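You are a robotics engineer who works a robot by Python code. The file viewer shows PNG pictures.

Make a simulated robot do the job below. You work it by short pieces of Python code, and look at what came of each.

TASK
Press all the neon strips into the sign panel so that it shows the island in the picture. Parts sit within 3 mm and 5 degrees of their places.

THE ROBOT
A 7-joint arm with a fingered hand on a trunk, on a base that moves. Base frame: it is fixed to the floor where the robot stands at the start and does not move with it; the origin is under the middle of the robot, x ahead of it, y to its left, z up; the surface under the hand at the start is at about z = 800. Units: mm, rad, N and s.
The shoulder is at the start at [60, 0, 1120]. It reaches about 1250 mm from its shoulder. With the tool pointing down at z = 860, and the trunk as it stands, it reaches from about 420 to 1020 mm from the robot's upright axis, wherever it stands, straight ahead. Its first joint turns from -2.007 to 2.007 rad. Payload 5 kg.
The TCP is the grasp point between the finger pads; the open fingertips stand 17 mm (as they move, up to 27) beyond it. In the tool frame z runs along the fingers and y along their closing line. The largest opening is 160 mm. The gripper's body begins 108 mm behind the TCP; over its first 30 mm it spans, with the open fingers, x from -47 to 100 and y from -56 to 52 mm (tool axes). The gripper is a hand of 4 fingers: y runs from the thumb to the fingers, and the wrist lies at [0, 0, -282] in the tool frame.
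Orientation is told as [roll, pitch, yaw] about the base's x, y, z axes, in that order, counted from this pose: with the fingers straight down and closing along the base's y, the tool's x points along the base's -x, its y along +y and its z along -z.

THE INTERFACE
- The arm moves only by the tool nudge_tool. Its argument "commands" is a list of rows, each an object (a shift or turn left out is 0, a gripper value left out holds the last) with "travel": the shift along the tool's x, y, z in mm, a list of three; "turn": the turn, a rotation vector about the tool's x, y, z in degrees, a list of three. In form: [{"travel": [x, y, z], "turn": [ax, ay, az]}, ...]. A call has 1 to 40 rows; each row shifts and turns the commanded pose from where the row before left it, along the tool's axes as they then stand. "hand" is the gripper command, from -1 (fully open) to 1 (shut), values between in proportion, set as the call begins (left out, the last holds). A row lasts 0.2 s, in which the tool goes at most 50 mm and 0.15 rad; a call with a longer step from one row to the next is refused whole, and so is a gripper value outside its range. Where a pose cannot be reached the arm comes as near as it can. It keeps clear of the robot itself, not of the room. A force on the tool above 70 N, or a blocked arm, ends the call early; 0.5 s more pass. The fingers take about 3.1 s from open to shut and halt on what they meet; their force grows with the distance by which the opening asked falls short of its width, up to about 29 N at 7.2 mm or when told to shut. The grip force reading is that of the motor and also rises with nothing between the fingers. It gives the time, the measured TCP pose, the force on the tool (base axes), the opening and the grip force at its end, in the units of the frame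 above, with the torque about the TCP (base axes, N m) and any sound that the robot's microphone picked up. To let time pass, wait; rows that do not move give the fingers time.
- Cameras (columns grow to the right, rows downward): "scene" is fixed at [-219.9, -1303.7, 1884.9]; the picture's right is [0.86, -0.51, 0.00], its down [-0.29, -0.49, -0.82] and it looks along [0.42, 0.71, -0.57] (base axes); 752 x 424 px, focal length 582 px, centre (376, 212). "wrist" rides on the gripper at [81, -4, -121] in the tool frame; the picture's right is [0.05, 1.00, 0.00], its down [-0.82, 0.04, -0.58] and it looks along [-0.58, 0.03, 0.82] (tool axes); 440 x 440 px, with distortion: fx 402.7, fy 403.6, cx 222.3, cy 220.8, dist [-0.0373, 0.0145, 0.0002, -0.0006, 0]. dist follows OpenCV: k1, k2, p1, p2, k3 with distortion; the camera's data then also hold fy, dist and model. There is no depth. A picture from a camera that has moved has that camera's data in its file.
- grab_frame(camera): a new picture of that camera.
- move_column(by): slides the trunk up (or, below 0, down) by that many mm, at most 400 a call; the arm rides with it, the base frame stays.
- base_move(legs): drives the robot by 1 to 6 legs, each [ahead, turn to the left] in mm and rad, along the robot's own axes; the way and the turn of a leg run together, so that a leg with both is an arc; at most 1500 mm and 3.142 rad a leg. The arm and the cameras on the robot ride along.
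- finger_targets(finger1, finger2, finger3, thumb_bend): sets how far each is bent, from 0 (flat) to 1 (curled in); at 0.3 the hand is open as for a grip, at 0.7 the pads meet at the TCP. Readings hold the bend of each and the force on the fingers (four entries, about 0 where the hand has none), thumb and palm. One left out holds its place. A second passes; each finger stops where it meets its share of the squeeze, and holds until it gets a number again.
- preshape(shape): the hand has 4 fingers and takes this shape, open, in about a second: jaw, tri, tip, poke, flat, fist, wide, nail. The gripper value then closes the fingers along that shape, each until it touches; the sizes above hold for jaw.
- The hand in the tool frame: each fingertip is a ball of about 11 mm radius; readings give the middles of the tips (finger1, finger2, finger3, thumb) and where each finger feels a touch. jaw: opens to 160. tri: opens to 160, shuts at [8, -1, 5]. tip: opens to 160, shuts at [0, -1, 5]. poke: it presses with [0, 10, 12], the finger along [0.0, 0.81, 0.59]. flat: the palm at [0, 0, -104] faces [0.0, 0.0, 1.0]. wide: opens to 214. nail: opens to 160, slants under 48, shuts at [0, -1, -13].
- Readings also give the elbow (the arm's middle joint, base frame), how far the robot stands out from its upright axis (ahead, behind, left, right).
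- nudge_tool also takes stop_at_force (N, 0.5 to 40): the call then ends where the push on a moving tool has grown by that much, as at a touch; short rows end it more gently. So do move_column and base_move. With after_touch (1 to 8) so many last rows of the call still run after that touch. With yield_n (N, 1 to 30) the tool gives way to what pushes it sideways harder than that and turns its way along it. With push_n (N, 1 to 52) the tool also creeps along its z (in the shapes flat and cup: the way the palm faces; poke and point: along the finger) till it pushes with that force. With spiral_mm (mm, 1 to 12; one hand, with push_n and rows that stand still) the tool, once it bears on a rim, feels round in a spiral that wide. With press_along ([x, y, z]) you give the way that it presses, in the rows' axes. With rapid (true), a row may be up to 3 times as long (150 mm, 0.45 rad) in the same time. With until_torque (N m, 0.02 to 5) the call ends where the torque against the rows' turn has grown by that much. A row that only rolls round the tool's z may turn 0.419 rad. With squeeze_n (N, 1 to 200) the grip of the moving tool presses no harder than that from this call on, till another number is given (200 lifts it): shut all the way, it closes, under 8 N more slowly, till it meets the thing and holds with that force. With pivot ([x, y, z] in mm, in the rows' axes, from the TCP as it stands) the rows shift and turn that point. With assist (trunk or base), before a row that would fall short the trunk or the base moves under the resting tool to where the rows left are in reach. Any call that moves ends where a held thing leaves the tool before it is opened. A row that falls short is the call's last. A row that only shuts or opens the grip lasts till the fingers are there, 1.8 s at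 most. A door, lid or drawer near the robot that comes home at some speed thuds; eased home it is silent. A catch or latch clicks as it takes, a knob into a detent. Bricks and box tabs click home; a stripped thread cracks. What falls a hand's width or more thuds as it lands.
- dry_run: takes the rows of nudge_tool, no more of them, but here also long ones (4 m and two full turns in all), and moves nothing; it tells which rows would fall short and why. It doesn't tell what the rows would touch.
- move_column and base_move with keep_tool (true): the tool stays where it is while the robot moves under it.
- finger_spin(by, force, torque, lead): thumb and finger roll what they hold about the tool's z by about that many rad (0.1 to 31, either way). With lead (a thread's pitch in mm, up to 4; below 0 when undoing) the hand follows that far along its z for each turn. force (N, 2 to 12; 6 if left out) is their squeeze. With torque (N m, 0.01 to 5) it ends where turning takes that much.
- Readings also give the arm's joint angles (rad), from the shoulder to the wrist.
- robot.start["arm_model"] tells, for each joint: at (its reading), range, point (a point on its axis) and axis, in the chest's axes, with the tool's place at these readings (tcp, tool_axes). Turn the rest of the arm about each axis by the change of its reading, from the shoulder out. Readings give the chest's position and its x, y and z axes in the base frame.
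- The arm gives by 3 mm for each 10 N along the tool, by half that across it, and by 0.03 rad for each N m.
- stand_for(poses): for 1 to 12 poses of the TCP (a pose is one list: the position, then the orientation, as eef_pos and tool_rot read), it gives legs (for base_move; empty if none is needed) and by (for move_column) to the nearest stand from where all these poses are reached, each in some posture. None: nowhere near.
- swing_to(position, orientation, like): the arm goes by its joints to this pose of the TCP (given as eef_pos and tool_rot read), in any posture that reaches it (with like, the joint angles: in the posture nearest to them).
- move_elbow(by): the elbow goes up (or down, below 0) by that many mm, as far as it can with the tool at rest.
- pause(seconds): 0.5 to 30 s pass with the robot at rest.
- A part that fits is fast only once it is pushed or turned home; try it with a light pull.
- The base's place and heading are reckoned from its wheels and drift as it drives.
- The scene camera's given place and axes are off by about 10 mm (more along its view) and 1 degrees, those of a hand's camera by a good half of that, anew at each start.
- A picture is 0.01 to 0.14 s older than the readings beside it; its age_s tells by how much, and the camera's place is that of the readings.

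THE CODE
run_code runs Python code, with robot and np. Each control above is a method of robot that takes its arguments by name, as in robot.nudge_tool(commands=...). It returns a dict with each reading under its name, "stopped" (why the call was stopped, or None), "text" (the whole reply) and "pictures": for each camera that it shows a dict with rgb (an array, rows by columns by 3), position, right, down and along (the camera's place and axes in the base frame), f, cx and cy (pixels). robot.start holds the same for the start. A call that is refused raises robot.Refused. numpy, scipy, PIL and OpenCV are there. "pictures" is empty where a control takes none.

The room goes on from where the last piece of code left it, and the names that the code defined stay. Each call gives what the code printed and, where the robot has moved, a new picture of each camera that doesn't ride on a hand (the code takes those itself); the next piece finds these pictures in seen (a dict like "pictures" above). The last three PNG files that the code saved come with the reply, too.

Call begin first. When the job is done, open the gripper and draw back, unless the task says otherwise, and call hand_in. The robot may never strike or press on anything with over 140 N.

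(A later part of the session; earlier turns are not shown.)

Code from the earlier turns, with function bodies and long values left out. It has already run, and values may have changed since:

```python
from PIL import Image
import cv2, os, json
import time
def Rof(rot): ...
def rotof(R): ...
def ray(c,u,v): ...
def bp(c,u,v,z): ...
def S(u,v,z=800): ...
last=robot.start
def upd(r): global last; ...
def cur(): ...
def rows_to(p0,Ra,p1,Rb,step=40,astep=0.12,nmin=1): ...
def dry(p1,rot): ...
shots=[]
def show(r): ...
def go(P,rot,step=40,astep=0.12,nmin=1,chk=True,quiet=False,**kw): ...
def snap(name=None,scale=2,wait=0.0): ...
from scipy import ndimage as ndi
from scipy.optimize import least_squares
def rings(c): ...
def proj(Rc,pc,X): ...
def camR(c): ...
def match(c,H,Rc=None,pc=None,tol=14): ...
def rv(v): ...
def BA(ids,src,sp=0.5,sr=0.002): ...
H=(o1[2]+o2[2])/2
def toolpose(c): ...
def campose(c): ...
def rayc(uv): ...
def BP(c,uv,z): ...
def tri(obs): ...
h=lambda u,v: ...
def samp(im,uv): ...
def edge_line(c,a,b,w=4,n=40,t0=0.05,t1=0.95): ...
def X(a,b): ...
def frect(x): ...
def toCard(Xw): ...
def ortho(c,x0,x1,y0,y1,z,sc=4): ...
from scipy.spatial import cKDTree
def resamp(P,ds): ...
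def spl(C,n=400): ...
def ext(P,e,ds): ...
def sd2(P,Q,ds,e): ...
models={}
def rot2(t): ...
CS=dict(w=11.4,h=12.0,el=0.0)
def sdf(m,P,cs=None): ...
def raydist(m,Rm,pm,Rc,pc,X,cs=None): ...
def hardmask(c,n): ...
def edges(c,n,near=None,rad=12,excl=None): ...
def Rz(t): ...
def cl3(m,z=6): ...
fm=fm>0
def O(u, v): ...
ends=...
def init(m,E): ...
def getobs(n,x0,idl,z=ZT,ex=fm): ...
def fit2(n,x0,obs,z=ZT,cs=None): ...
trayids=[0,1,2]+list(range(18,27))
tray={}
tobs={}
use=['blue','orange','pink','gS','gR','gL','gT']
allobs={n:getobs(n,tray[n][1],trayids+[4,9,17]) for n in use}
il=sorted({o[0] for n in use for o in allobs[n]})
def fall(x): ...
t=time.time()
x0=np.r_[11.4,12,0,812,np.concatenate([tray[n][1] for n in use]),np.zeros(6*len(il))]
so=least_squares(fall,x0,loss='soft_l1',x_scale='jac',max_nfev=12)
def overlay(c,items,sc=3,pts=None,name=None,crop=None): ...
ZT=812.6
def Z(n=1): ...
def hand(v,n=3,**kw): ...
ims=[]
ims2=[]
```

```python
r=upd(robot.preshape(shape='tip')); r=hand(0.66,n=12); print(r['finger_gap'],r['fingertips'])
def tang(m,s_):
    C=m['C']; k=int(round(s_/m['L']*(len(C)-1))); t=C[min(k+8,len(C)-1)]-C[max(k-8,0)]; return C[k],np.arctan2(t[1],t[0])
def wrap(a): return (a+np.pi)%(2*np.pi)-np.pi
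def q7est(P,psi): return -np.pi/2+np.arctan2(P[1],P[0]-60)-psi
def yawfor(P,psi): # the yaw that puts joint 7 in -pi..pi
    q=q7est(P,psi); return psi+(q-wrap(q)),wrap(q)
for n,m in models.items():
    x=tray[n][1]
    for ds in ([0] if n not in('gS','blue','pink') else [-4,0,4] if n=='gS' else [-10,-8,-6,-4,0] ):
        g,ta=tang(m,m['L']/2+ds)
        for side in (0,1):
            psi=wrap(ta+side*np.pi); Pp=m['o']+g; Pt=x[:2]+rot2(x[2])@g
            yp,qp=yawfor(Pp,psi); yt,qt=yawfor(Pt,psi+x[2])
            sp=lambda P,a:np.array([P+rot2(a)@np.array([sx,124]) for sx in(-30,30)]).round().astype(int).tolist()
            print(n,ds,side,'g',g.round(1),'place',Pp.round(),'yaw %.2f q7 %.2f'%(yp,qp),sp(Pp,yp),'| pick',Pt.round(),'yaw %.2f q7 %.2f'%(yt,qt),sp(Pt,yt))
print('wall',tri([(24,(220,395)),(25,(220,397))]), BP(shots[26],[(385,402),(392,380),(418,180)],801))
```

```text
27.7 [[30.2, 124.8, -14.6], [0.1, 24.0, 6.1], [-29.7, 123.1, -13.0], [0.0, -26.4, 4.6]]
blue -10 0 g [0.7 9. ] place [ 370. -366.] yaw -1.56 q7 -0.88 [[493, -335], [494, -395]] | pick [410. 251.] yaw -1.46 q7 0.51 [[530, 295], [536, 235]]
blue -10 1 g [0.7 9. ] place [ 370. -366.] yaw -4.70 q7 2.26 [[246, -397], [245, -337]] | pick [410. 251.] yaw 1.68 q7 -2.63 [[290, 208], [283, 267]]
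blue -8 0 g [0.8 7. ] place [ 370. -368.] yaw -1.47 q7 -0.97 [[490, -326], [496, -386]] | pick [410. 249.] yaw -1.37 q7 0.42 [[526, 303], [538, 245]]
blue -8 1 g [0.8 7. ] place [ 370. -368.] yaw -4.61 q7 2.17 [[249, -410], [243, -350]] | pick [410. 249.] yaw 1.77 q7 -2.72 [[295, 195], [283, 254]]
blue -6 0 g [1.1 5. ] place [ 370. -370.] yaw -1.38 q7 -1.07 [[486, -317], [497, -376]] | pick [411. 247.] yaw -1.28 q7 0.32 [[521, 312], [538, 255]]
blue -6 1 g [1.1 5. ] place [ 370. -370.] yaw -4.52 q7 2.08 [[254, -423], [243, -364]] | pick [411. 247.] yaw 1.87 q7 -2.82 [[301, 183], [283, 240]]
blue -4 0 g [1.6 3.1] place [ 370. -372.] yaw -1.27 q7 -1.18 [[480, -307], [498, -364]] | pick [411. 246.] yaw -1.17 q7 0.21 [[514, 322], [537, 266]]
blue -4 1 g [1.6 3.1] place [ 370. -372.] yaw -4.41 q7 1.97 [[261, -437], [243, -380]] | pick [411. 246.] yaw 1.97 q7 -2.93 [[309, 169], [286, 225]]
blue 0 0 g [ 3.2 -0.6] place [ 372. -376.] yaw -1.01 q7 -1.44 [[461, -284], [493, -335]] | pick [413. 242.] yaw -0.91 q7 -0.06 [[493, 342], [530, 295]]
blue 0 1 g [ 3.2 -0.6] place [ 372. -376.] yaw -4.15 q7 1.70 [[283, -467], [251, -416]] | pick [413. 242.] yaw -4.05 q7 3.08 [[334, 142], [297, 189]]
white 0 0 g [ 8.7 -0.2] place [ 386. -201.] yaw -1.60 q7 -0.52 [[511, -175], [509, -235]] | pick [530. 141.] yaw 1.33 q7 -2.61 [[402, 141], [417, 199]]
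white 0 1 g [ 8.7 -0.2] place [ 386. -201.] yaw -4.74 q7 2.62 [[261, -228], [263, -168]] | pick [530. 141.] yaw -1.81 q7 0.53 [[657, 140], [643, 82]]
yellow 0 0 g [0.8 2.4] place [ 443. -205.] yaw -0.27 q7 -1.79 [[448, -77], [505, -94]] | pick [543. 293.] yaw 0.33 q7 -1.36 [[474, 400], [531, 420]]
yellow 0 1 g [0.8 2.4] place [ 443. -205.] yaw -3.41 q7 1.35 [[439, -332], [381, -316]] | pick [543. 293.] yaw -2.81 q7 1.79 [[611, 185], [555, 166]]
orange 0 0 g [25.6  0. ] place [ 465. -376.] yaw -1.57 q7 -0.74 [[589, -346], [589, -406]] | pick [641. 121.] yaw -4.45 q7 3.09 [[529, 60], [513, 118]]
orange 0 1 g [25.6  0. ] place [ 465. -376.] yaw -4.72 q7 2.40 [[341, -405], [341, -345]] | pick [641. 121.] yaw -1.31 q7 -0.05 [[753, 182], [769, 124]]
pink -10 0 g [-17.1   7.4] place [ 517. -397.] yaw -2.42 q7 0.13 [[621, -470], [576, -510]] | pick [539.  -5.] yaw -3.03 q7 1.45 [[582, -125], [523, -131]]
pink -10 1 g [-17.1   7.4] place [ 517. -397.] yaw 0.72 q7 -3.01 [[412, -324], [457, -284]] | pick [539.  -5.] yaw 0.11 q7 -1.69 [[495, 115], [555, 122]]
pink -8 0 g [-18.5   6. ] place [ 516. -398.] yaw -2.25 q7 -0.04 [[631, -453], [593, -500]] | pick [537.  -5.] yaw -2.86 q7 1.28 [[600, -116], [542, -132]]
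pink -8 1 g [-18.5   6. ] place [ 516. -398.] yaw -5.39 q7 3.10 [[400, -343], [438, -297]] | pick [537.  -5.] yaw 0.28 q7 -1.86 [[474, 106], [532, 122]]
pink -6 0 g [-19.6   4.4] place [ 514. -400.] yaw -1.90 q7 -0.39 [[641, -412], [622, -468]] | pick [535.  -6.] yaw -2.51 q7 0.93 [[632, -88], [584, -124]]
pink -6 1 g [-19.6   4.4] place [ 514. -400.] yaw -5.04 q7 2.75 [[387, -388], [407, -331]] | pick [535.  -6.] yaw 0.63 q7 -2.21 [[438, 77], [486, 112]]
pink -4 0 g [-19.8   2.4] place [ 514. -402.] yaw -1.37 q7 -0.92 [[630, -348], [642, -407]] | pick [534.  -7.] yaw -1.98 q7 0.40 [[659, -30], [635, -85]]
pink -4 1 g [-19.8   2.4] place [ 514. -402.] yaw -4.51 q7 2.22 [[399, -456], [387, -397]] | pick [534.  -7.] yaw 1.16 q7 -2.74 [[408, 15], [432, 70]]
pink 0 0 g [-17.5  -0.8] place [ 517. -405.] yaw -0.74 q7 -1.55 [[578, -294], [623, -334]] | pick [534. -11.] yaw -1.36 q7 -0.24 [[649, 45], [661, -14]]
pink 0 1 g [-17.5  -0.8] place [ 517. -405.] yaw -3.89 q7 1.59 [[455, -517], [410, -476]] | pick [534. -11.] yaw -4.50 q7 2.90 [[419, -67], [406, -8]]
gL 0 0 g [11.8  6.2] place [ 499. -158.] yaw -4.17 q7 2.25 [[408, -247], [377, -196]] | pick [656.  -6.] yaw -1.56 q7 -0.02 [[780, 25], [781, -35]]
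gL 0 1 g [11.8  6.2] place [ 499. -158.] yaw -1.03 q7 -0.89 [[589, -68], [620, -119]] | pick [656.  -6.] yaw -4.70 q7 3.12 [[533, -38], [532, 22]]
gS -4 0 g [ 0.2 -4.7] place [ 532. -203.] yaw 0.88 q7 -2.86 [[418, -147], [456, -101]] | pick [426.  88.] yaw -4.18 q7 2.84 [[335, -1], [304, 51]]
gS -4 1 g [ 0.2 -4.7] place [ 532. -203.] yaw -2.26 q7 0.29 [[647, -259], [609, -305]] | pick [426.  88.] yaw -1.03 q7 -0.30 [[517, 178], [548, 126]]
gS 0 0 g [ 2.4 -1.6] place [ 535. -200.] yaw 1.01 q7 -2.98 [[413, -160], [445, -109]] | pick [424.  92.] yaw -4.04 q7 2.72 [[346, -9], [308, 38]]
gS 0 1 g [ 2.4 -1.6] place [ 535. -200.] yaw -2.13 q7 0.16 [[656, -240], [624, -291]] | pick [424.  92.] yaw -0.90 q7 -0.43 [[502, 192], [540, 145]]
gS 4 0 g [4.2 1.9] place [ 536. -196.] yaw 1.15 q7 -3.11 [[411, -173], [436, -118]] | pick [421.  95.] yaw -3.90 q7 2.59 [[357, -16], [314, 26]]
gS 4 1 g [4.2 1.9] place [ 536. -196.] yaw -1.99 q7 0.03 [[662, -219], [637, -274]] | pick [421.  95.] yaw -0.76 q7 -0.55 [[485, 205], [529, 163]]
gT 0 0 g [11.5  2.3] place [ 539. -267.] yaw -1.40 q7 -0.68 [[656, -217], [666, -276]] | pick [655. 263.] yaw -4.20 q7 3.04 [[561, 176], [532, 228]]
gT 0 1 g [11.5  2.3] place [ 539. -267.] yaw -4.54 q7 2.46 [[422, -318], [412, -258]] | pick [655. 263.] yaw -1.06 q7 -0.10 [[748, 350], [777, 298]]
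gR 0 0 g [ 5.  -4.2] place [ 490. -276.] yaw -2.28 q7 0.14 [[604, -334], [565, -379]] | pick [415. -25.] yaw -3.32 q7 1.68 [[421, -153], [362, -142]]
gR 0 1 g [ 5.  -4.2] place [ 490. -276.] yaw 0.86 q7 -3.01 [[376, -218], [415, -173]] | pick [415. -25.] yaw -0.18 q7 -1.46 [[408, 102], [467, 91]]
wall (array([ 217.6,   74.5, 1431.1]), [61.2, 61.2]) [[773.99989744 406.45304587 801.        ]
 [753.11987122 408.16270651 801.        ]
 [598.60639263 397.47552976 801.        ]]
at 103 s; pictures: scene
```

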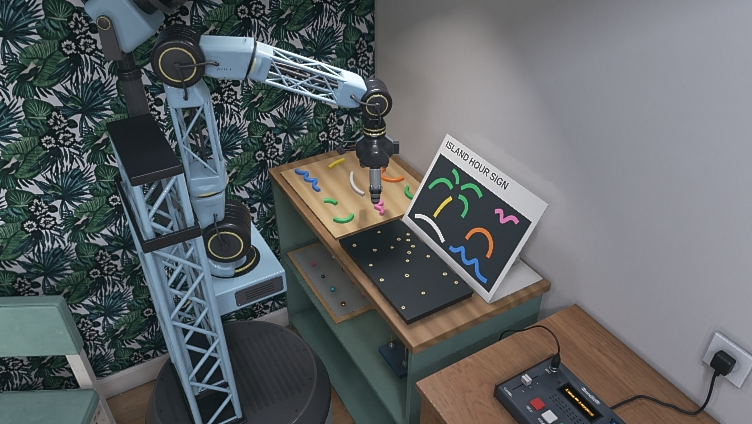

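```python
def yawc():
    P=last['eef_pos']; R=Rof(last['tool_rot']); y=np.arctan2(-R[0,1],R[1,1]); e=-np.pi/2+np.arctan2(P[1],P[0]-60)-last['joint angles'][6]
    return e+wrap(y-e)
def path_rows(poses,step=40,astep=0.13):
    p,R=cur(); rows=[]
    for P1,R1 in poses:
        rows+=rows_to(p,R,np.array(P1,float),R1,step,astep); p,R=np.array(P1,float),R1
    return rows
def run(rows,chk=True,quiet=True,**kw):
    for k in range(0,len(rows),40):
        if chk:
            t=robot.dry_run(commands=rows[k:k+40])['text']
            if not t.startswith('every row'): print('DRY:',t); raise RuntimeError('unreachable')
        r=upd(robot.nudge_tool(commands=rows[k:k+40],**kw))
        if r['stopped']: show(r); return r
    if not quiet: show(r)
    return r
def goy(P,yaw,step=40,astep=0.13,**kw):
    p0,_=cur(); y0=yawc(); n=max(1,int(np.ceil(abs(yaw-y0)/1.0))); P=np.array(P,float)
    return run(path_rows([(p0+(P-p0)*k/n,Rof([0,0,y0+(yaw-y0)*k/n])) for k in range(1,n+1)],step,astep),**kw)
def rel(dw=(0,0,0),drw=(0,0,0),n=1,tail=0,**kw):
    _,R=cur(); rows=[]; dw=np.array(dw,float); dr_=R.T@np.array(drw,float)
    for k in range(n):
        rows.append({'travel':[float(v) for v in R.T@dw/n],'turn':[float(v) for v in np.degrees(dr_/n)]}); R=R@rv(dr_/n)
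    r=upd(robot.nudge_tool(commands=rows+Z(tail),**kw)); return r
def grip_geom(n,ds,side):
    m=models[n]; x=tray[n][1]; g,ta=tang(m,m['L']/2+ds); psi=wrap(ta+side*np.pi)
    Pp=m['o']+g; Pt=x[:2]+rot2(x[2])@g
    return g,Pt,yawfor(Pt,psi+x[2])[0],Pp,yawfor(Pp,psi)[0]
print(yawc())
g,Pt,yt,Pp,yp=grip_geom('white',0,0)
goy([500,100,980],0.5); goy(np.r_[Pt,880],yt,quiet=False); print(last['joint angles'])
i=snap(wait=0.5); c=shots[i]; x=tray['white'][1]
Rc,pc=campose(c); Q=edges(c,'white',proj(Rc,pc,cl3(models['white'])@Rz(x[2]).T+np.r_[x[:2],ZT]))
overlay(c,[('white',Rz(x[2]),np.r_[x[:2],ZT])],pts=[Q],name='a',sc=2);
```

```text
-0.4970209998914972
t 107.2 pos [531.8, 142.6, 881.5] rot [-0.003, -0.004, 1.328] F [0.8, -0.8, 0.3] T [0.02, 0.05, -0.04] gap 27.8 ff 0.1 stop None
[-0.028, 0.098, 0.276, 2.089, -0.03, 0.955, -2.578]
at 108 s; pictures: scene, a.png
```

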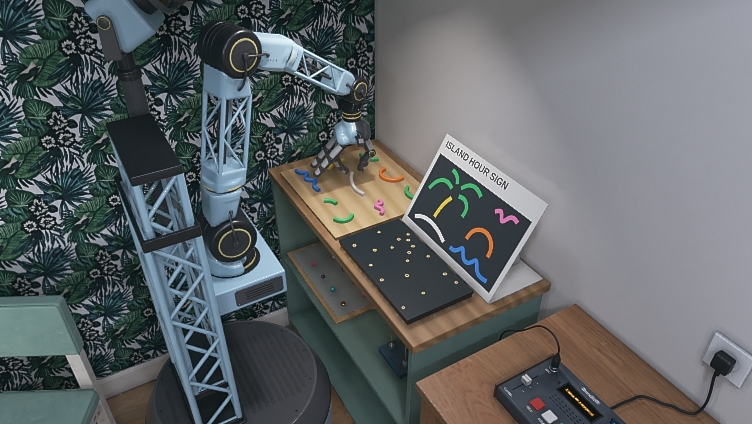

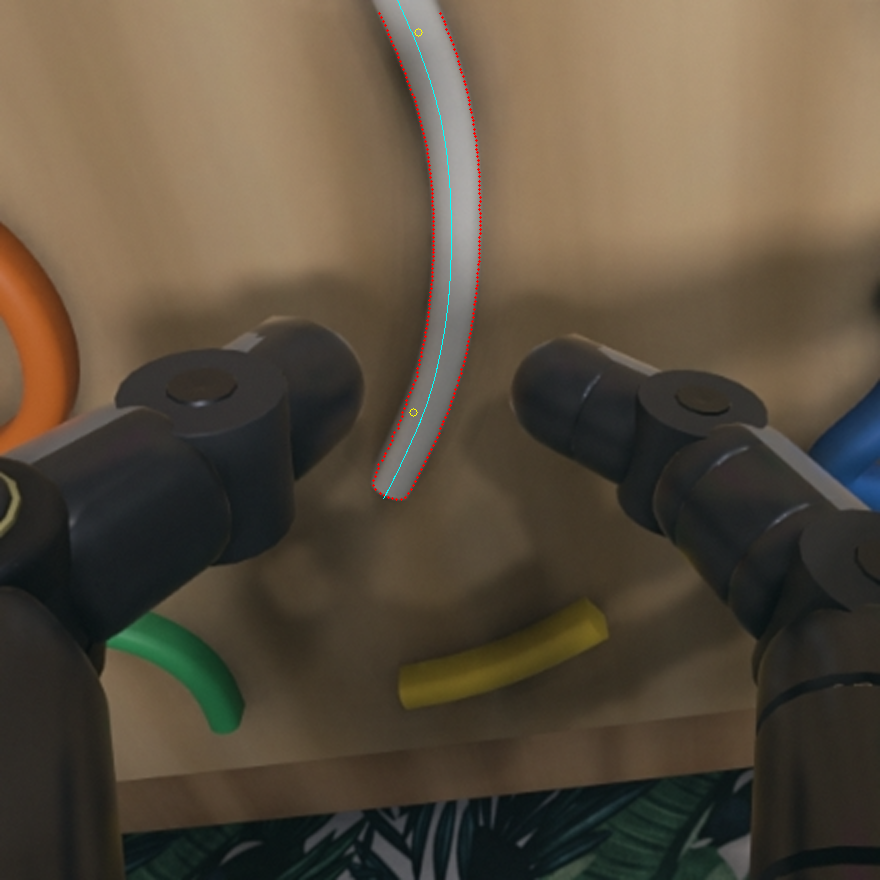

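```python
goy(np.r_[Pt,840],yt,step=20,quiet=False)
r=rel(tail=2); show(r)
r=rel((0,0,-14),n=14,stop_at_force=2.0); print(r['text'])
r=upd(robot.pause(seconds=0.6)); print(r['eef_pos'],r['mean force'],r['finger forces'],r['fingertips'])
i=snap('a')
```

```text
t 108.6 pos [530.6, 139.5, 840.6] rot [0.002, 0.003, 1.324] F [0.4, -0.8, -0.5] T [0.02, 0.07, 0.0] gap 27.8 ff 0.1 stop None
t 109.2 pos [530.4, 139.4, 841.1] rot [0.002, 0.003, 1.324] F [-0.6, 0.0, 0.0] T [-0.03, 0.0, 0.01] gap 27.8 ff 0.1 stop None
clock: 111.9
eef_pos: [530.5, 138.6, 830.8]
tool_rot: [0.0, 0.003, 1.324]
contact_force: [0.0, -0.4, 0.6]
torque: [-0.01, 0.0, 0.01]
finger_gap: 27.8
finger_force: 0.2
shape: tip
bend: [0.0, 0.64, 0.02, 0.63]
finger forces: [0.0, 0.0, 0.1, 0.0, 0.5, 0.0]
fingertips: [[30.2, 124.8, -14.6], [0.1, 24.0, 6.1], [-29.7, 123.1, -13.0], [0.0, -26.4, 4.6]]
touch: [-, -, -, [-4.8, -28.7, 18.8]]
joint angles: [0.024, 0.162, 0.34, 2.147, -0.075, 0.845, -2.532]
elbow: [179.4, 9.7, 1387.6]
joints allow a turn about the tool's z of: [5.061, -0.524]
trunk travel left (down, up): [-256.0, 734.0]
robot x, y, heading: [0.7, -2.8, -0.001]
stands out: [612.0, 310.0, 350.0, 350.0]
chest position: [-0.6, 1.1, 901.0]
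chest axes: [[1.0, 0.0, -0.0001], [0.0, 1.0, -0.0001], [0.0001, 0.0001, 1.0]]
stopped in row 11: the force on the tool changed by as much as was asked; the commanded pose now lies on the row's line, as far along as the tool got
[530.5, 138.6, 831.3] [-0.29, 0.08, 0.92] [0.0, 0.0, 0.0, 0.1, 1.8, 0.1] [[30.2, 124.8, -14.6], [0.1, 24.0, 6.1], [-29.7, 123.1, -13.0], [0.0, -26.4, 4.6]]
at 113 s; pictures: scene, a.png
```

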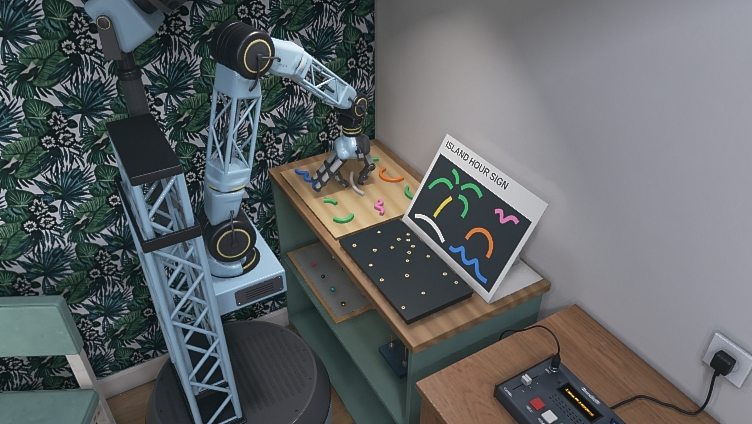

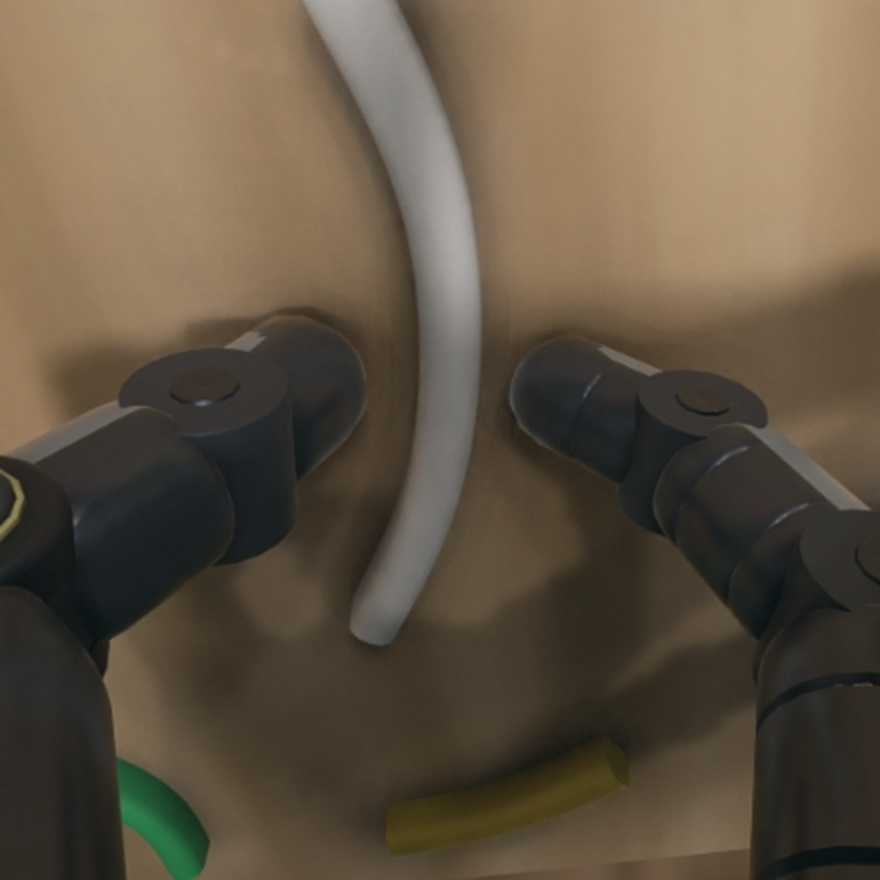

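```python
def fingermask(c,dil=4):
    im=cv2.GaussianBlur(c['rgb'].astype(np.float32),(0,0),1.0)
    m=np.zeros((440,440),np.uint8)
    return m
def strip_in_tool(c,n,Rm,pm):
    p,R=toolpose(c); return R.T@Rm,R.T@(pm-p)
c=shots[-1]; x=tray['white'][1]
x2,fun=fit2('white',x,getobs('white',x,[len(shots)-1],ex=None),z=ZT); print(x,x2,np.median(np.abs(fun)))
p,R=toolpose(c); gt=R.T@(np.r_[x2[:2]+rot2(x2[2])@g,ZT]-p); print('grip point in tool',gt)
r=rel(R@np.array([0,gt[1],-0.4]),tail=2); show(r)
r=hand(1,n=8,squeeze_n=12); print(r['text'])
i=snap('a')
for k in range(3):
    r=rel((0,0,5),n=3,tail=2); print(r['eef_pos'],r.get('mean force'),r['finger_gap'],r['finger forces'],r['stopped'])
    if r['stopped']: break
i=snap('b'); print(r['text'])
```

```text
[538.162851   138.4871551    2.92804554] [537.17975714 138.89142157   2.9438025 ] 0.1724588961825373
grip point in tool [-1.72853096  2.13660892 18.9195819 ]
t 113.2 pos [528.2, 140.3, 830.6] rot [0.0, 0.003, 1.324] F [-0.3, -0.7, 0.3] T [-0.02, -0.06, 0.0] gap 27.0 ff 0.1 stop None
clock: 116.0
eef_pos: [527.7, 139.2, 831.6]
tool_rot: [0.001, 0.003, 1.325]
contact_force: [0.2, 0.5, 1.2]
mean force: [0.18, -0.07, 0.91]
torque: [-0.02, -0.04, -0.03]
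finger_gap: 4.6
finger_force: 5.1
shape: tip
bend: [0.13, 0.69, 0.09, 0.68]
finger forces: [0.0, 4.6, 0.1, 0.0, 4.5, 0.1]
fingertips: [[29.9, 111.8, -4.8], [-0.2, 11.8, 6.0], [-30.6, 115.3, -5.9], [0.6, -15.4, 3.7]]
touch: [-, [0.4, 4.8, 10.0], -, [0.2, -7.3, 9.8]]
joint angles: [0.024, 0.157, 0.34, 2.15, -0.073, 0.845, -2.532]
elbow: [178.3, 12.1, 1389.7]
joints allow a turn about the tool's z of: [5.061, -0.524]
trunk travel left (down, up): [-256.0, 734.0]
robot x, y, heading: [0.7, -2.8, -0.001]
stands out: [603.0, 310.0, 350.0, 350.0]
chest position: [-0.6, 1.1, 901.0]
chest axes: [[1.0, 0.0, 0.0], [0.0, 1.0, -0.0001], [0.0, 0.0001, 1.0]]
[528.0, 139.5, 836.7] [-0.53, 0.16, 1.11] 1.8 [0.0, 2.2, 0.0, 0.0, 0.0, 0.1] None
[528.5, 141.0, 840.6] None 0.1 [0.0, 0.0, 0.0, 0.0, 0.0, 0.0] stopped in row 4: the held thing left the tool; the commanded pose is now the measured one
clock: 118.3
eef_pos: [528.5, 141.0, 840.6]
tool_rot: [0.002, 0.003, 1.324]
contact_force: [0.2, 0.5, 0.4]
torque: [-0.03, -0.01, -0.01]
finger_gap: 0.1
finger_force: 10.8
shape: tip
bend: [0.18, 0.72, 0.12, 0.71]
finger forces: [0.0, 0.0, 0.0, 0.0, 0.0, 0.0]
fingertips: [[30.2, 105.7, -3.1], [0.2, 6.3, 4.5], [-30.3, 113.9, -5.4], [-0.6, -11.0, 3.5]]
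joint angles: [0.026, 0.147, 0.342, 2.142, -0.066, 0.866, -2.538]
elbow: [174.6, 12.5, 1388.0]
joints allow a turn about the tool's z of: [5.585, -0.524]
trunk travel left (down, up): [-256.0, 734.0]
robot x, y, heading: [0.7, -2.8, -0.001]
stands out: [600.0, 310.0, 350.0, 350.0]
chest position: [-0.6, 1.1, 901.0]
chest axes: [[1.0, 0.0, 0.0], [0.0, 1.0, -0.0001], [0.0, 0.0001, 1.0]]
stopped in row 4: the held thing left the tool; the commanded pose is now the measured one
at 118 s; pictures: scene, a.png, b.png
```

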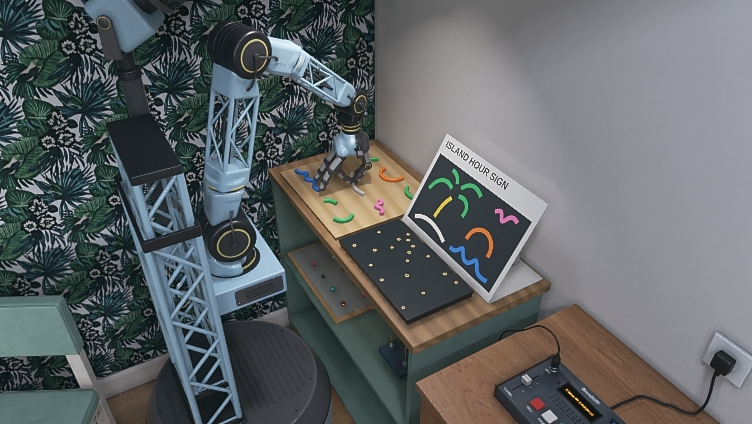

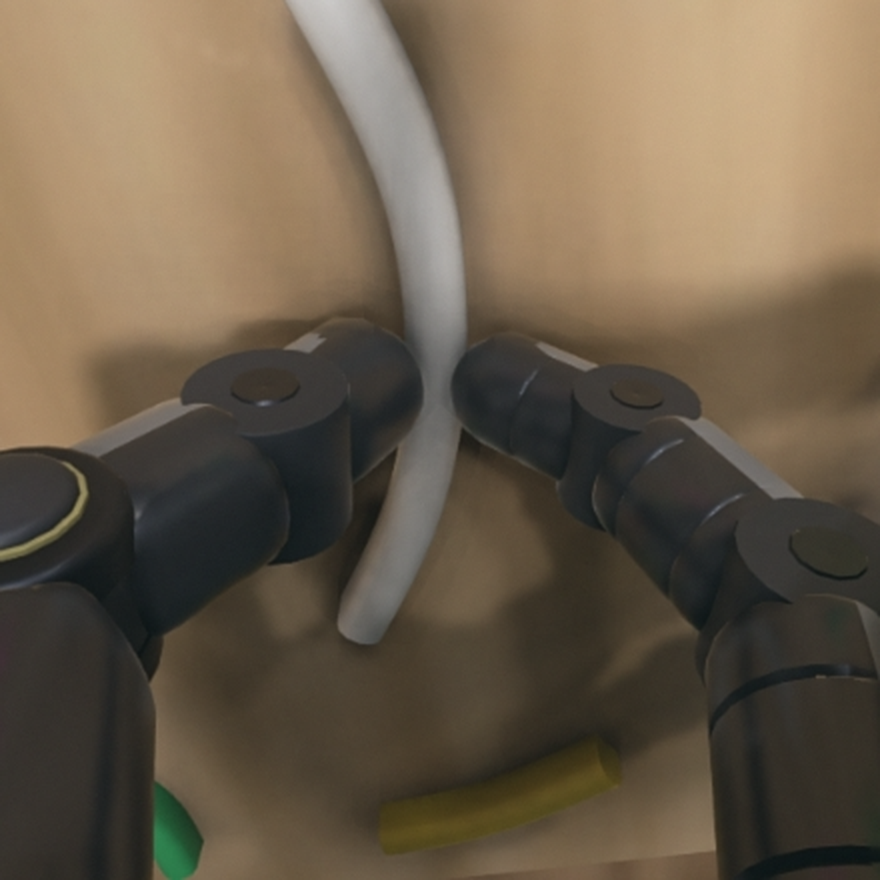

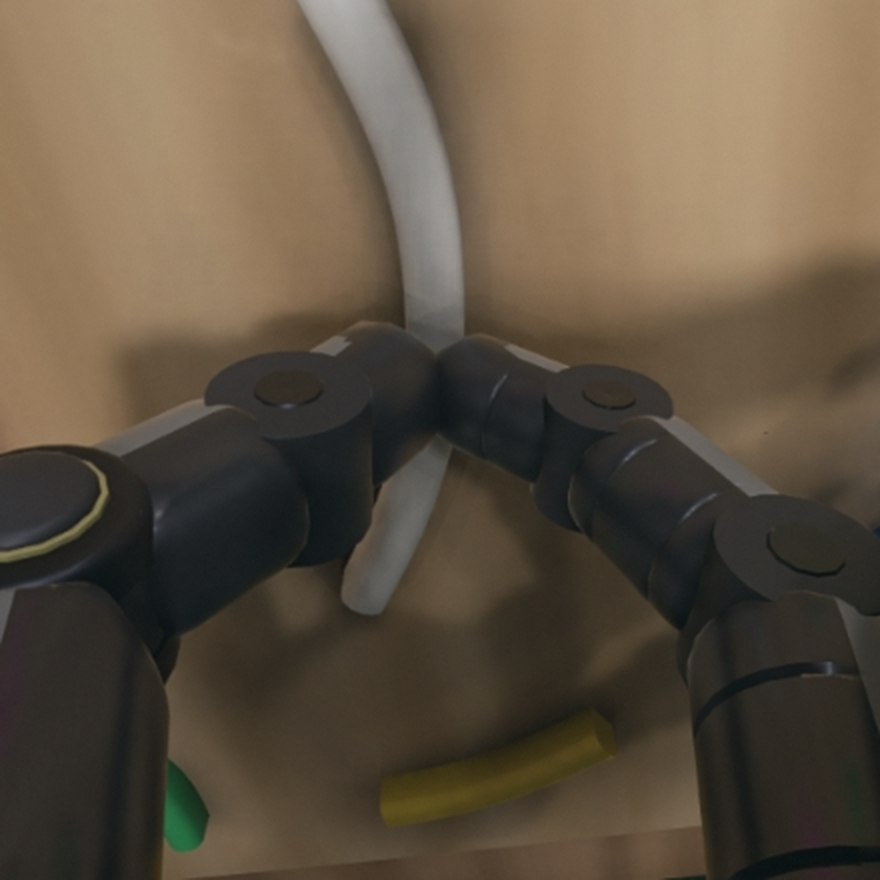

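```python
r=rel((0,0,40),n=2); r=upd(robot.preshape(shape='nail')); r=hand(0.70,n=12); print(r['finger_gap'],r['fingertips'])
i=snap(wait=0.5); x2,fun=fit2('white',x2,getobs('white',x2,[i],ex=None),z=ZT); print(x2,np.median(np.abs(fun)))
tray['white']=(0,(x2+np.array([537.18,138.89,2.9438]))/2)
g,Pt,yt,Pp,yp=grip_geom('white',0,0); print(Pt,yt)
goy(np.r_[Pt,828],yt,step=15,quiet=False)
r=rel((0,0,-20),n=20,stop_at_force=2.5); print(r['text'])
i=snap('a')
```

```text
24.3 [[29.4, 123.7, -14.0], [0.4, 22.0, -11.9], [-29.8, 116.7, -8.3], [0.3, -25.5, -13.9]]
[538.33993976 137.85310896   2.93757533] 0.1080497456447862
[529.26898745 140.28251589] 1.341181342608741
t 126.9 pos [528.9, 141.9, 829.2] rot [0.0, 0.004, 1.342] F [0.3, -1.2, 0.0] T [-0.02, 0.0, -0.04] gap 24.3 ff 0.0 stop None
clock: 129.5
eef_pos: [528.6, 142.0, 819.9]
tool_rot: [0.001, 0.004, 1.342]
contact_force: [-0.8, 0.0, 1.0]
torque: [0.07, 0.14, 0.06]
finger_gap: 24.3
finger_force: 0.1
shape: nail
bend: [0.02, 0.7, 0.01, 0.54]
finger forces: [0.1, 0.0, 1.3, 0.0, 0.0, 0.0]
fingertips: [[29.4, 123.7, -14.0], [0.4, 22.0, -11.9], [-30.4, 123.6, -14.7], [0.3, -25.5, -13.9]]
touch: [-, -, [-30.0, 123.5, -4.9], -]
joint angles: [0.021, 0.176, 0.346, 2.161, -0.084, 0.82, -2.536]
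elbow: [187.7, 13.5, 1386.8]
joints allow a turn about the tool's z of: [4.538, -0.524]
trunk travel left (down, up): [-256.0, 734.0]
robot x, y, heading: [0.7, -2.8, -0.001]
stands out: [620.0, 310.0, 350.0, 350.0]
chest position: [-0.5, 1.1, 901.0]
chest axes: [[1.0, 0.0, -0.0001], [0.0, 1.0, -0.0001], [0.0001, 0.0001, 1.0]]
stopped in row 11: the force on the tool changed by as much as was asked; the commanded pose now lies on the row's line, as far along as the tool got
at 130 s; pictures: scene, a.png
```

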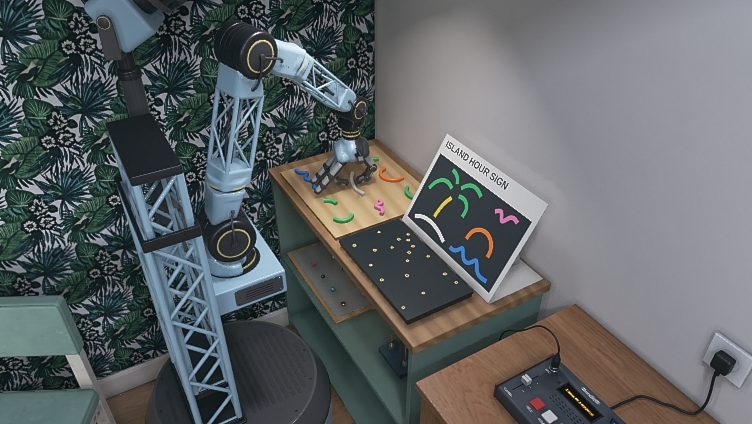

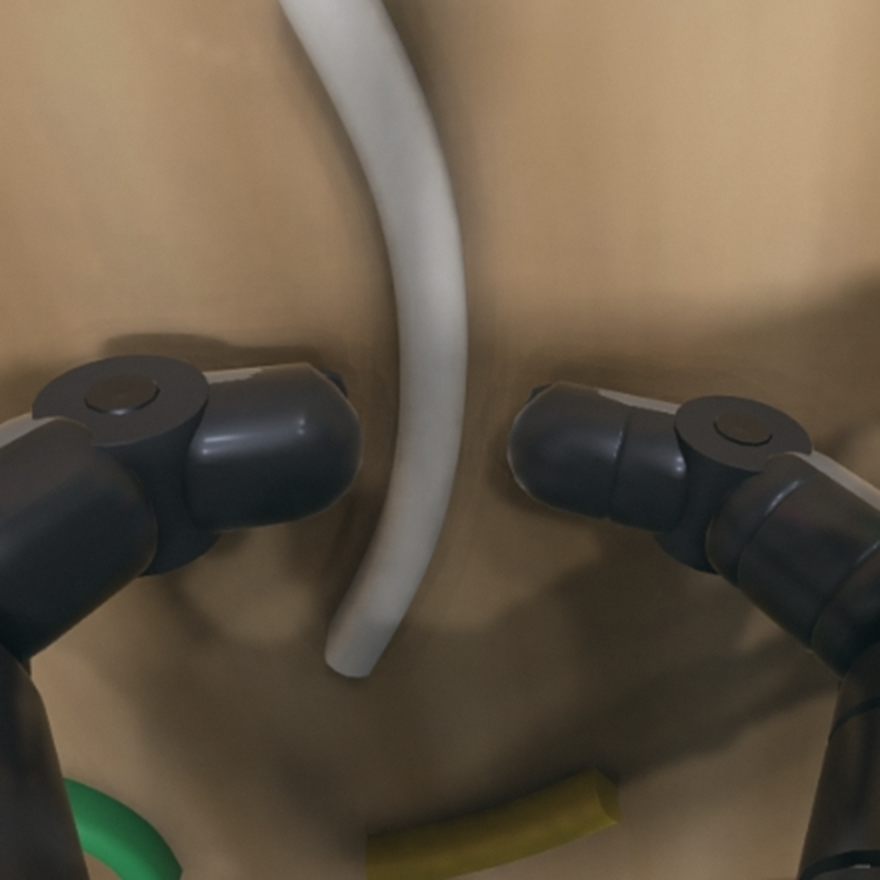

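```python
r=rel((0,0,90),n=3)
ims=[]
for b in [0.0,0.15,0.4,0.6,0.7,0.85,1.0]:
    r=upd(robot.finger_targets(finger1=b,finger3=b)); r=upd(robot.pause(seconds=1.0)); print(b,r['bend'],r['fingertips'],r['shape'],r['finger_gap'])
    if b in (0.4,0.6,0.7,0.85,1.0,0.0): ims.append(shots[snap()]['rgb'])
Image.fromarray(np.vstack([np.hstack(ims[:3]),np.hstack(ims[3:])])).save('a.png')
```

```text
0.0 [0.0, 0.7, 0.0, 0.54] [[30.4, 126.2, -15.9], [0.4, 22.0, -11.9], [-30.1, 129.2, -18.6], [0.3, -25.5, -13.9]] fingers 139.3
0.15 [0.15, 0.7, 0.09, 0.54] [[29.9, 110.2, -3.0], [0.4, 22.0, -11.9], [-29.7, 115.2, -6.2], [0.3, -25.5, -13.9]] fingers 123.7
0.4 [0.33, 0.7, 0.19, 0.54] [[30.0, 85.2, 5.9], [0.4, 22.0, -11.9], [-30.5, 104.1, 0.1], [0.3, -25.5, -13.9]] fingers 100.8
0.6 [0.56, 0.7, 0.47, 0.5] [[30.8, 36.1, 9.0], [0.4, 22.0, -11.9], [-29.6, 53.4, 13.8], [0.3, -25.5, -13.9]] fingers 57.0
0.7 [0.7, 0.7, 0.69, 0.5] [[29.9, 10.8, 6.2], [0.4, 22.0, -11.9], [-29.4, 12.0, 6.8], [0.3, -25.5, -13.9]] fingers 36.1
0.85 [0.8, 0.7, 0.8, 0.5] [[30.6, -10.8, -10.1], [0.4, 22.0, -11.9], [-30.3, -11.3, -9.4], [0.3, -25.5, -13.9]] fingers 18.6
1.0 [0.91, 0.7, 0.91, 0.56] [[29.3, -26.0, -32.1], [0.4, 22.0, -11.9], [-30.4, -25.4, -30.3], [0.3, -25.5, -13.9]] fingers 20.1
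at 147 s; pictures: scene, a.png
```

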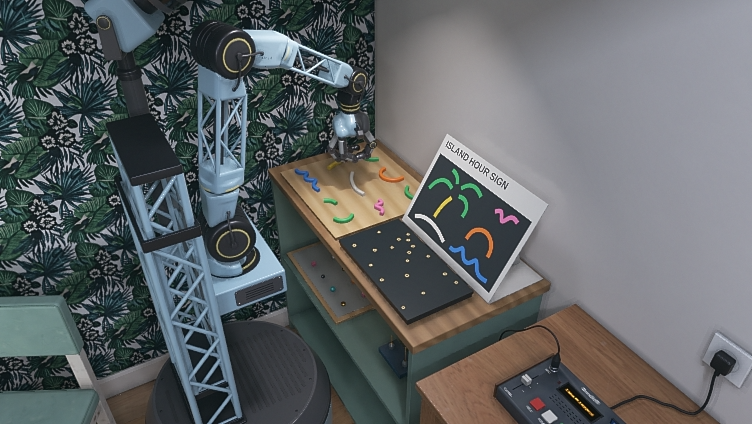

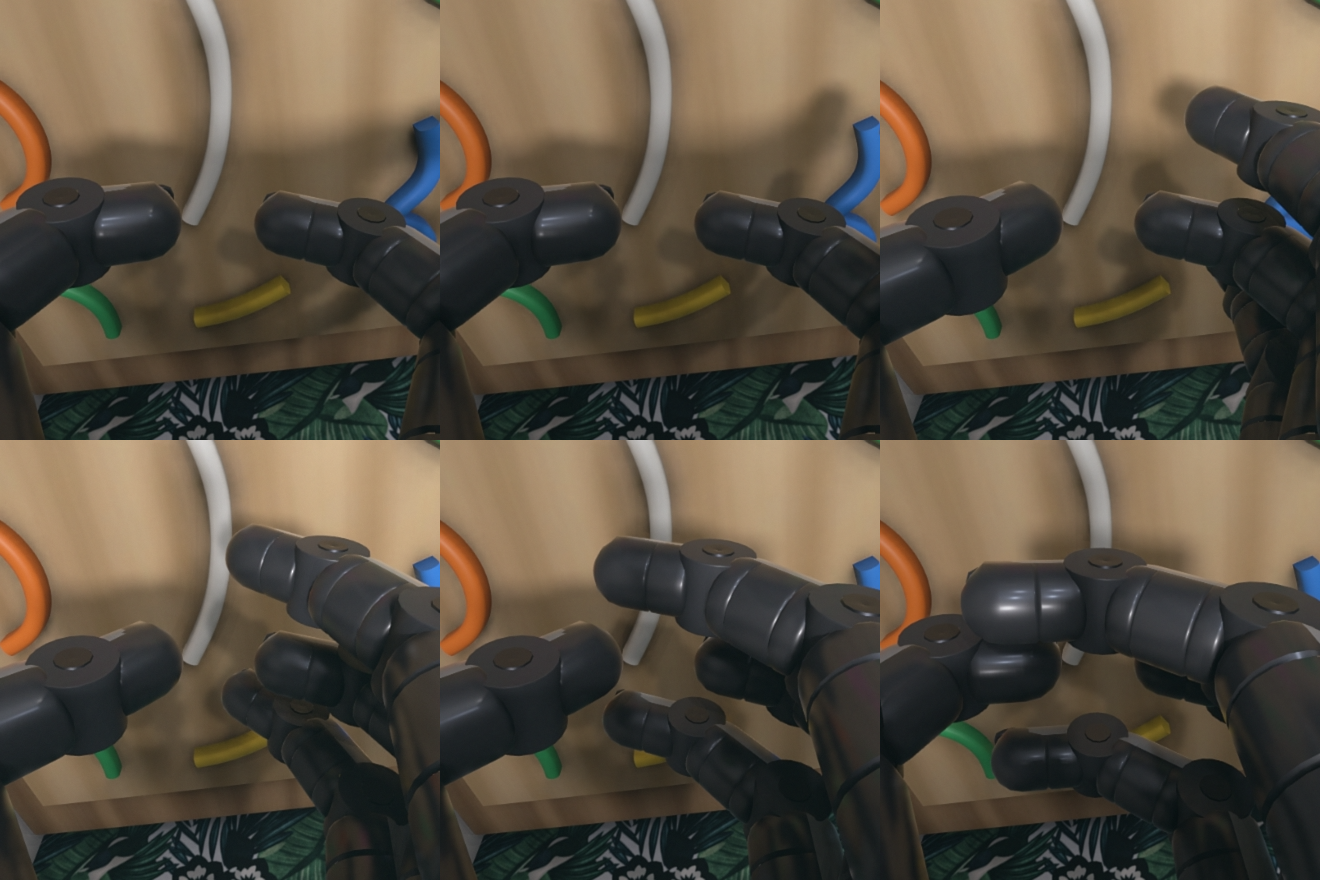

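```python
r=upd(robot.preshape(shape='nail')); r=hand(0.70,n=12); print(r['finger_gap'],r['fingertips'])
n='gS'; g,Pt,yt,Pp,yp=grip_geom(n,-3,0); print(Pt,yt,Pp,yp)
goy([500,100,930],-1.5); goy(np.r_[Pt,880],yt,quiet=False); print(last['joint angles'])
i=snap(wait=0.5); x=tray[n][1]; x2,fun=fit2(n,x,getobs(n,x,[i],z=ZT,ex=None),z=ZT); print(x,x2,np.median(np.abs(fun)))
tray[n]=(0,(x+x2)/2); g,Pt,yt,Pp,yp=grip_geom(n,-3,0)
goy(np.r_[Pt,826],yt,step=20,quiet=False)
r=rel(tail=2)
r=rel((0,0,-18),n=18,stop_at_force=2.5); print(r['text'])
i=snap('a')
```

```text
23.3 [[29.7, 123.2, -12.9], [-0.3, 22.1, -10.5], [-30.5, 124.6, -15.1], [0.5, -24.5, -14.2]]
[425.62045308  89.32615651] -4.141195412583508 [ 533.03215807 -201.90732182] 0.9138861143622385
t 161.4 pos [425.9, 88.3, 880.3] rot [-0.004, 0.002, 2.14] F [0.8, -0.4, 0.3] T [-0.02, 0.02, 0.05] gap 23.3 ff 0.1 stop None
[0.171, -0.14, 0.377, 2.335, 0.061, 0.932, 2.738]
[421.68534487  89.89035881   1.22810378] [420.67021223  90.39365721   1.21130309] 0.21021765549493043
t 162.9 pos [424.4, 88.7, 827.3] rot [0.006, -0.006, 2.136] F [0.1, 0.5, -0.1] T [0.02, -0.02, 0.02] gap 23.3 ff 0.1 stop None
clock: 167.4
eef_pos: [424.5, 88.7, 811.4]
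tool_rot: [0.003, -0.007, 2.136]
contact_force: [-0.2, 0.8, 1.3]
torque: [0.01, 0.03, 0.0]
finger_gap: 23.3
finger_force: 0.0
shape: nail
bend: [0.02, 0.7, 0.01, 0.54]
finger forces: [0.0, 0.6, 0.0, 0.1, 0.2, 0.1]
fingertips: [[29.7, 123.2, -12.9], [0.4, 22.6, -11.9], [-30.5, 124.6, -15.1], [0.5, -24.5, -14.2]]
touch: [-, [4.4, 16.5, -0.8], -, -]
joint angles: [0.166, -0.024, 0.396, 2.417, 0.021, 0.754, 2.793]
elbow: [90.1, 14.0, 1403.0]
joints allow a turn about the tool's z of: [0.175, -5.76]
trunk travel left (down, up): [-256.0, 734.0]
robot x, y, heading: [0.7, -2.8, -0.001]
stands out: [509.0, 310.0, 350.0, 350.0]
chest position: [-0.5, 1.1, 901.1]
chest axes: [[1.0, 0.0, -0.0001], [0.0, 1.0, 0.0], [0.0001, 0.0, 1.0]]
at 167 s; pictures: scene, a.png
```

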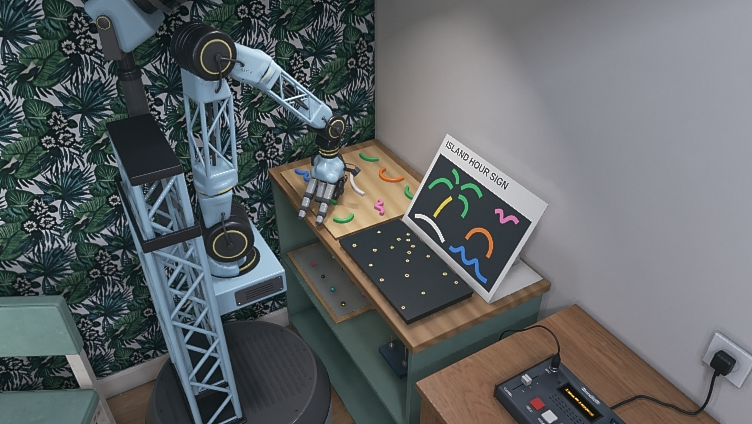

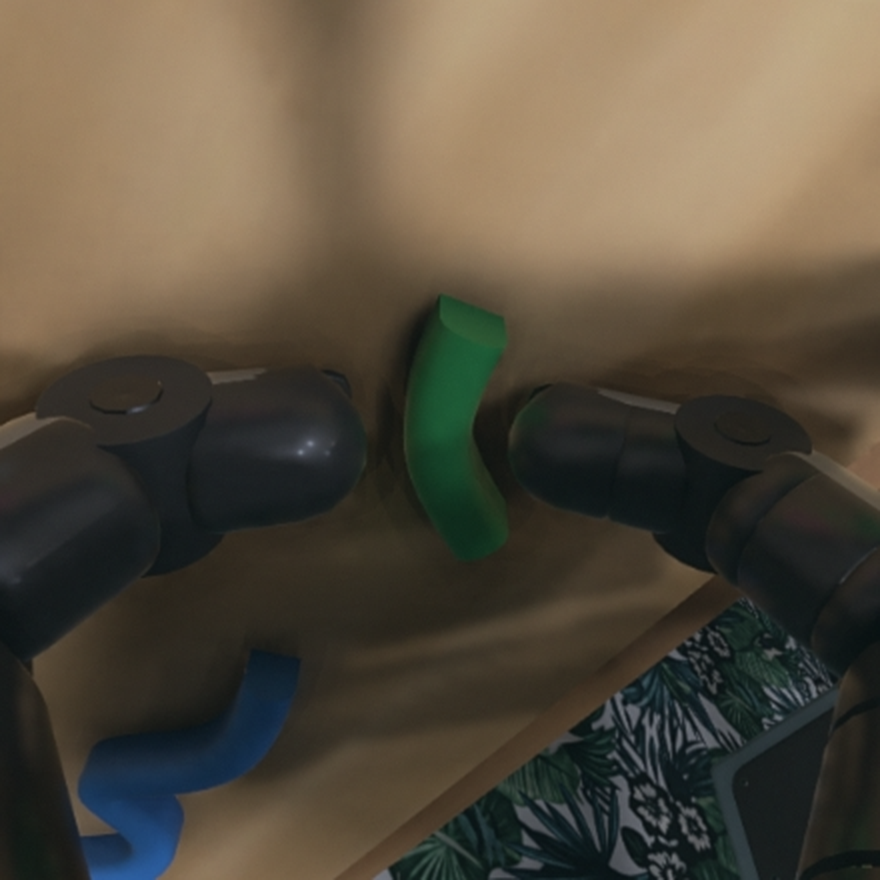

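```python
r=hand(1,n=4,squeeze_n=5,push_n=3); print(r['text'])
i=snap('a')
for k in range(3):
    r=rel((0,0,8),n=1,tail=2); print(r['eef_pos'],r.get('mean force'),r['finger_gap'],r['finger forces'],r['stopped'])
    if r['stopped']: break
i=snap('b'); print(r['text'])
```

```text
clock: 169.1
eef_pos: [424.2, 88.5, 811.0]
tool_rot: [0.003, -0.004, 2.134]
contact_force: [-0.6, 0.8, 2.6]
mean force: [-0.23, -0.27, 2.71]
torque: [-0.02, 0.02, -0.06]
finger_gap: 7.6
finger_force: 4.7
shape: nail
bend: [0.1, 0.74, 0.13, 0.58]
finger forces: [0.9, 4.6, 0.0, 0.0, 4.0, 0.0]
fingertips: [[29.7, 113.7, -6.4], [-0.2, 13.0, -11.6], [-30.5, 112.8, -2.9], [0.8, -17.1, -13.8]]
touch: [[34.9, 106.2, -0.2], [-0.9, 6.6, -8.0], -, [-0.4, -10.3, -9.0]]
joint angles: [0.166, -0.024, 0.396, 2.417, 0.021, 0.752, 2.793]
elbow: [90.1, 14.0, 1403.0]
joints allow a turn about the tool's z of: [0.175, -5.76]
trunk travel left (down, up): [-256.0, 734.0]
robot x, y, heading: [0.7, -2.8, -0.001]
stands out: [506.0, 310.0, 350.0, 350.0]
chest position: [-0.7, 1.1, 901.0]
chest axes: [[1.0, 0.0, 0.0001], [0.0, 1.0, 0.0], [-0.0001, 0.0, 1.0]]
[423.2, 88.7, 817.1] [-0.24, -0.07, 0.41] 6.7 [0.9, 3.9, 0.0, 0.0, 3.8, 0.1] None
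[422.8, 89.0, 826.0] [0.0, 0.19, -0.09] 6.7 [0.0, 3.9, 0.0, 0.1, 3.8, 0.1] None
[423.9, 89.6, 833.5] [-0.06, -0.15, 0.69] 6.7 [0.0, 3.9, 0.1, 0.1, 3.8, 0.0] None
clock: 172.0
eef_pos: [423.9, 89.6, 833.5]
tool_rot: [0.004, -0.006, 2.134]
contact_force: [0.2, 1.1, 0.1]
mean force: [-0.06, -0.15, 0.69]
torque: [-0.02, 0.04, -0.04]
finger_gap: 6.7
finger_force: 5.2
shape: nail
bend: [0.22, 0.74, 0.22, 0.58]
finger forces: [0.0, 3.9, 0.1, 0.1, 3.8, 0.0]
fingertips: [[30.0, 100.6, 2.0], [0.5, 11.7, -11.9], [-30.5, 100.1, 1.6], [0.8, -17.1, -13.8]]
touch: [-, [-0.9, 3.8, -9.6], -, [-1.1, -8.0, -10.2]]
joint angles: [0.166, -0.065, 0.391, 2.393, 0.04, 0.815, 2.773]
elbow: [69.7, 16.0, 1403.5]
joints allow a turn about the tool's z of: [0.175, -5.76]
trunk travel left (down, up): [-256.0, 734.0]
robot x, y, heading: [0.7, -2.8, -0.001]
stands out: [506.0, 310.0, 350.0, 350.0]
chest position: [-0.5, 1.1, 901.0]
chest axes: [[1.0, 0.0, -0.0001], [0.0, 1.0, -0.0001], [0.0001, 0.0001, 1.0]]
at 172 s; pictures: scene, a.png, b.png
```

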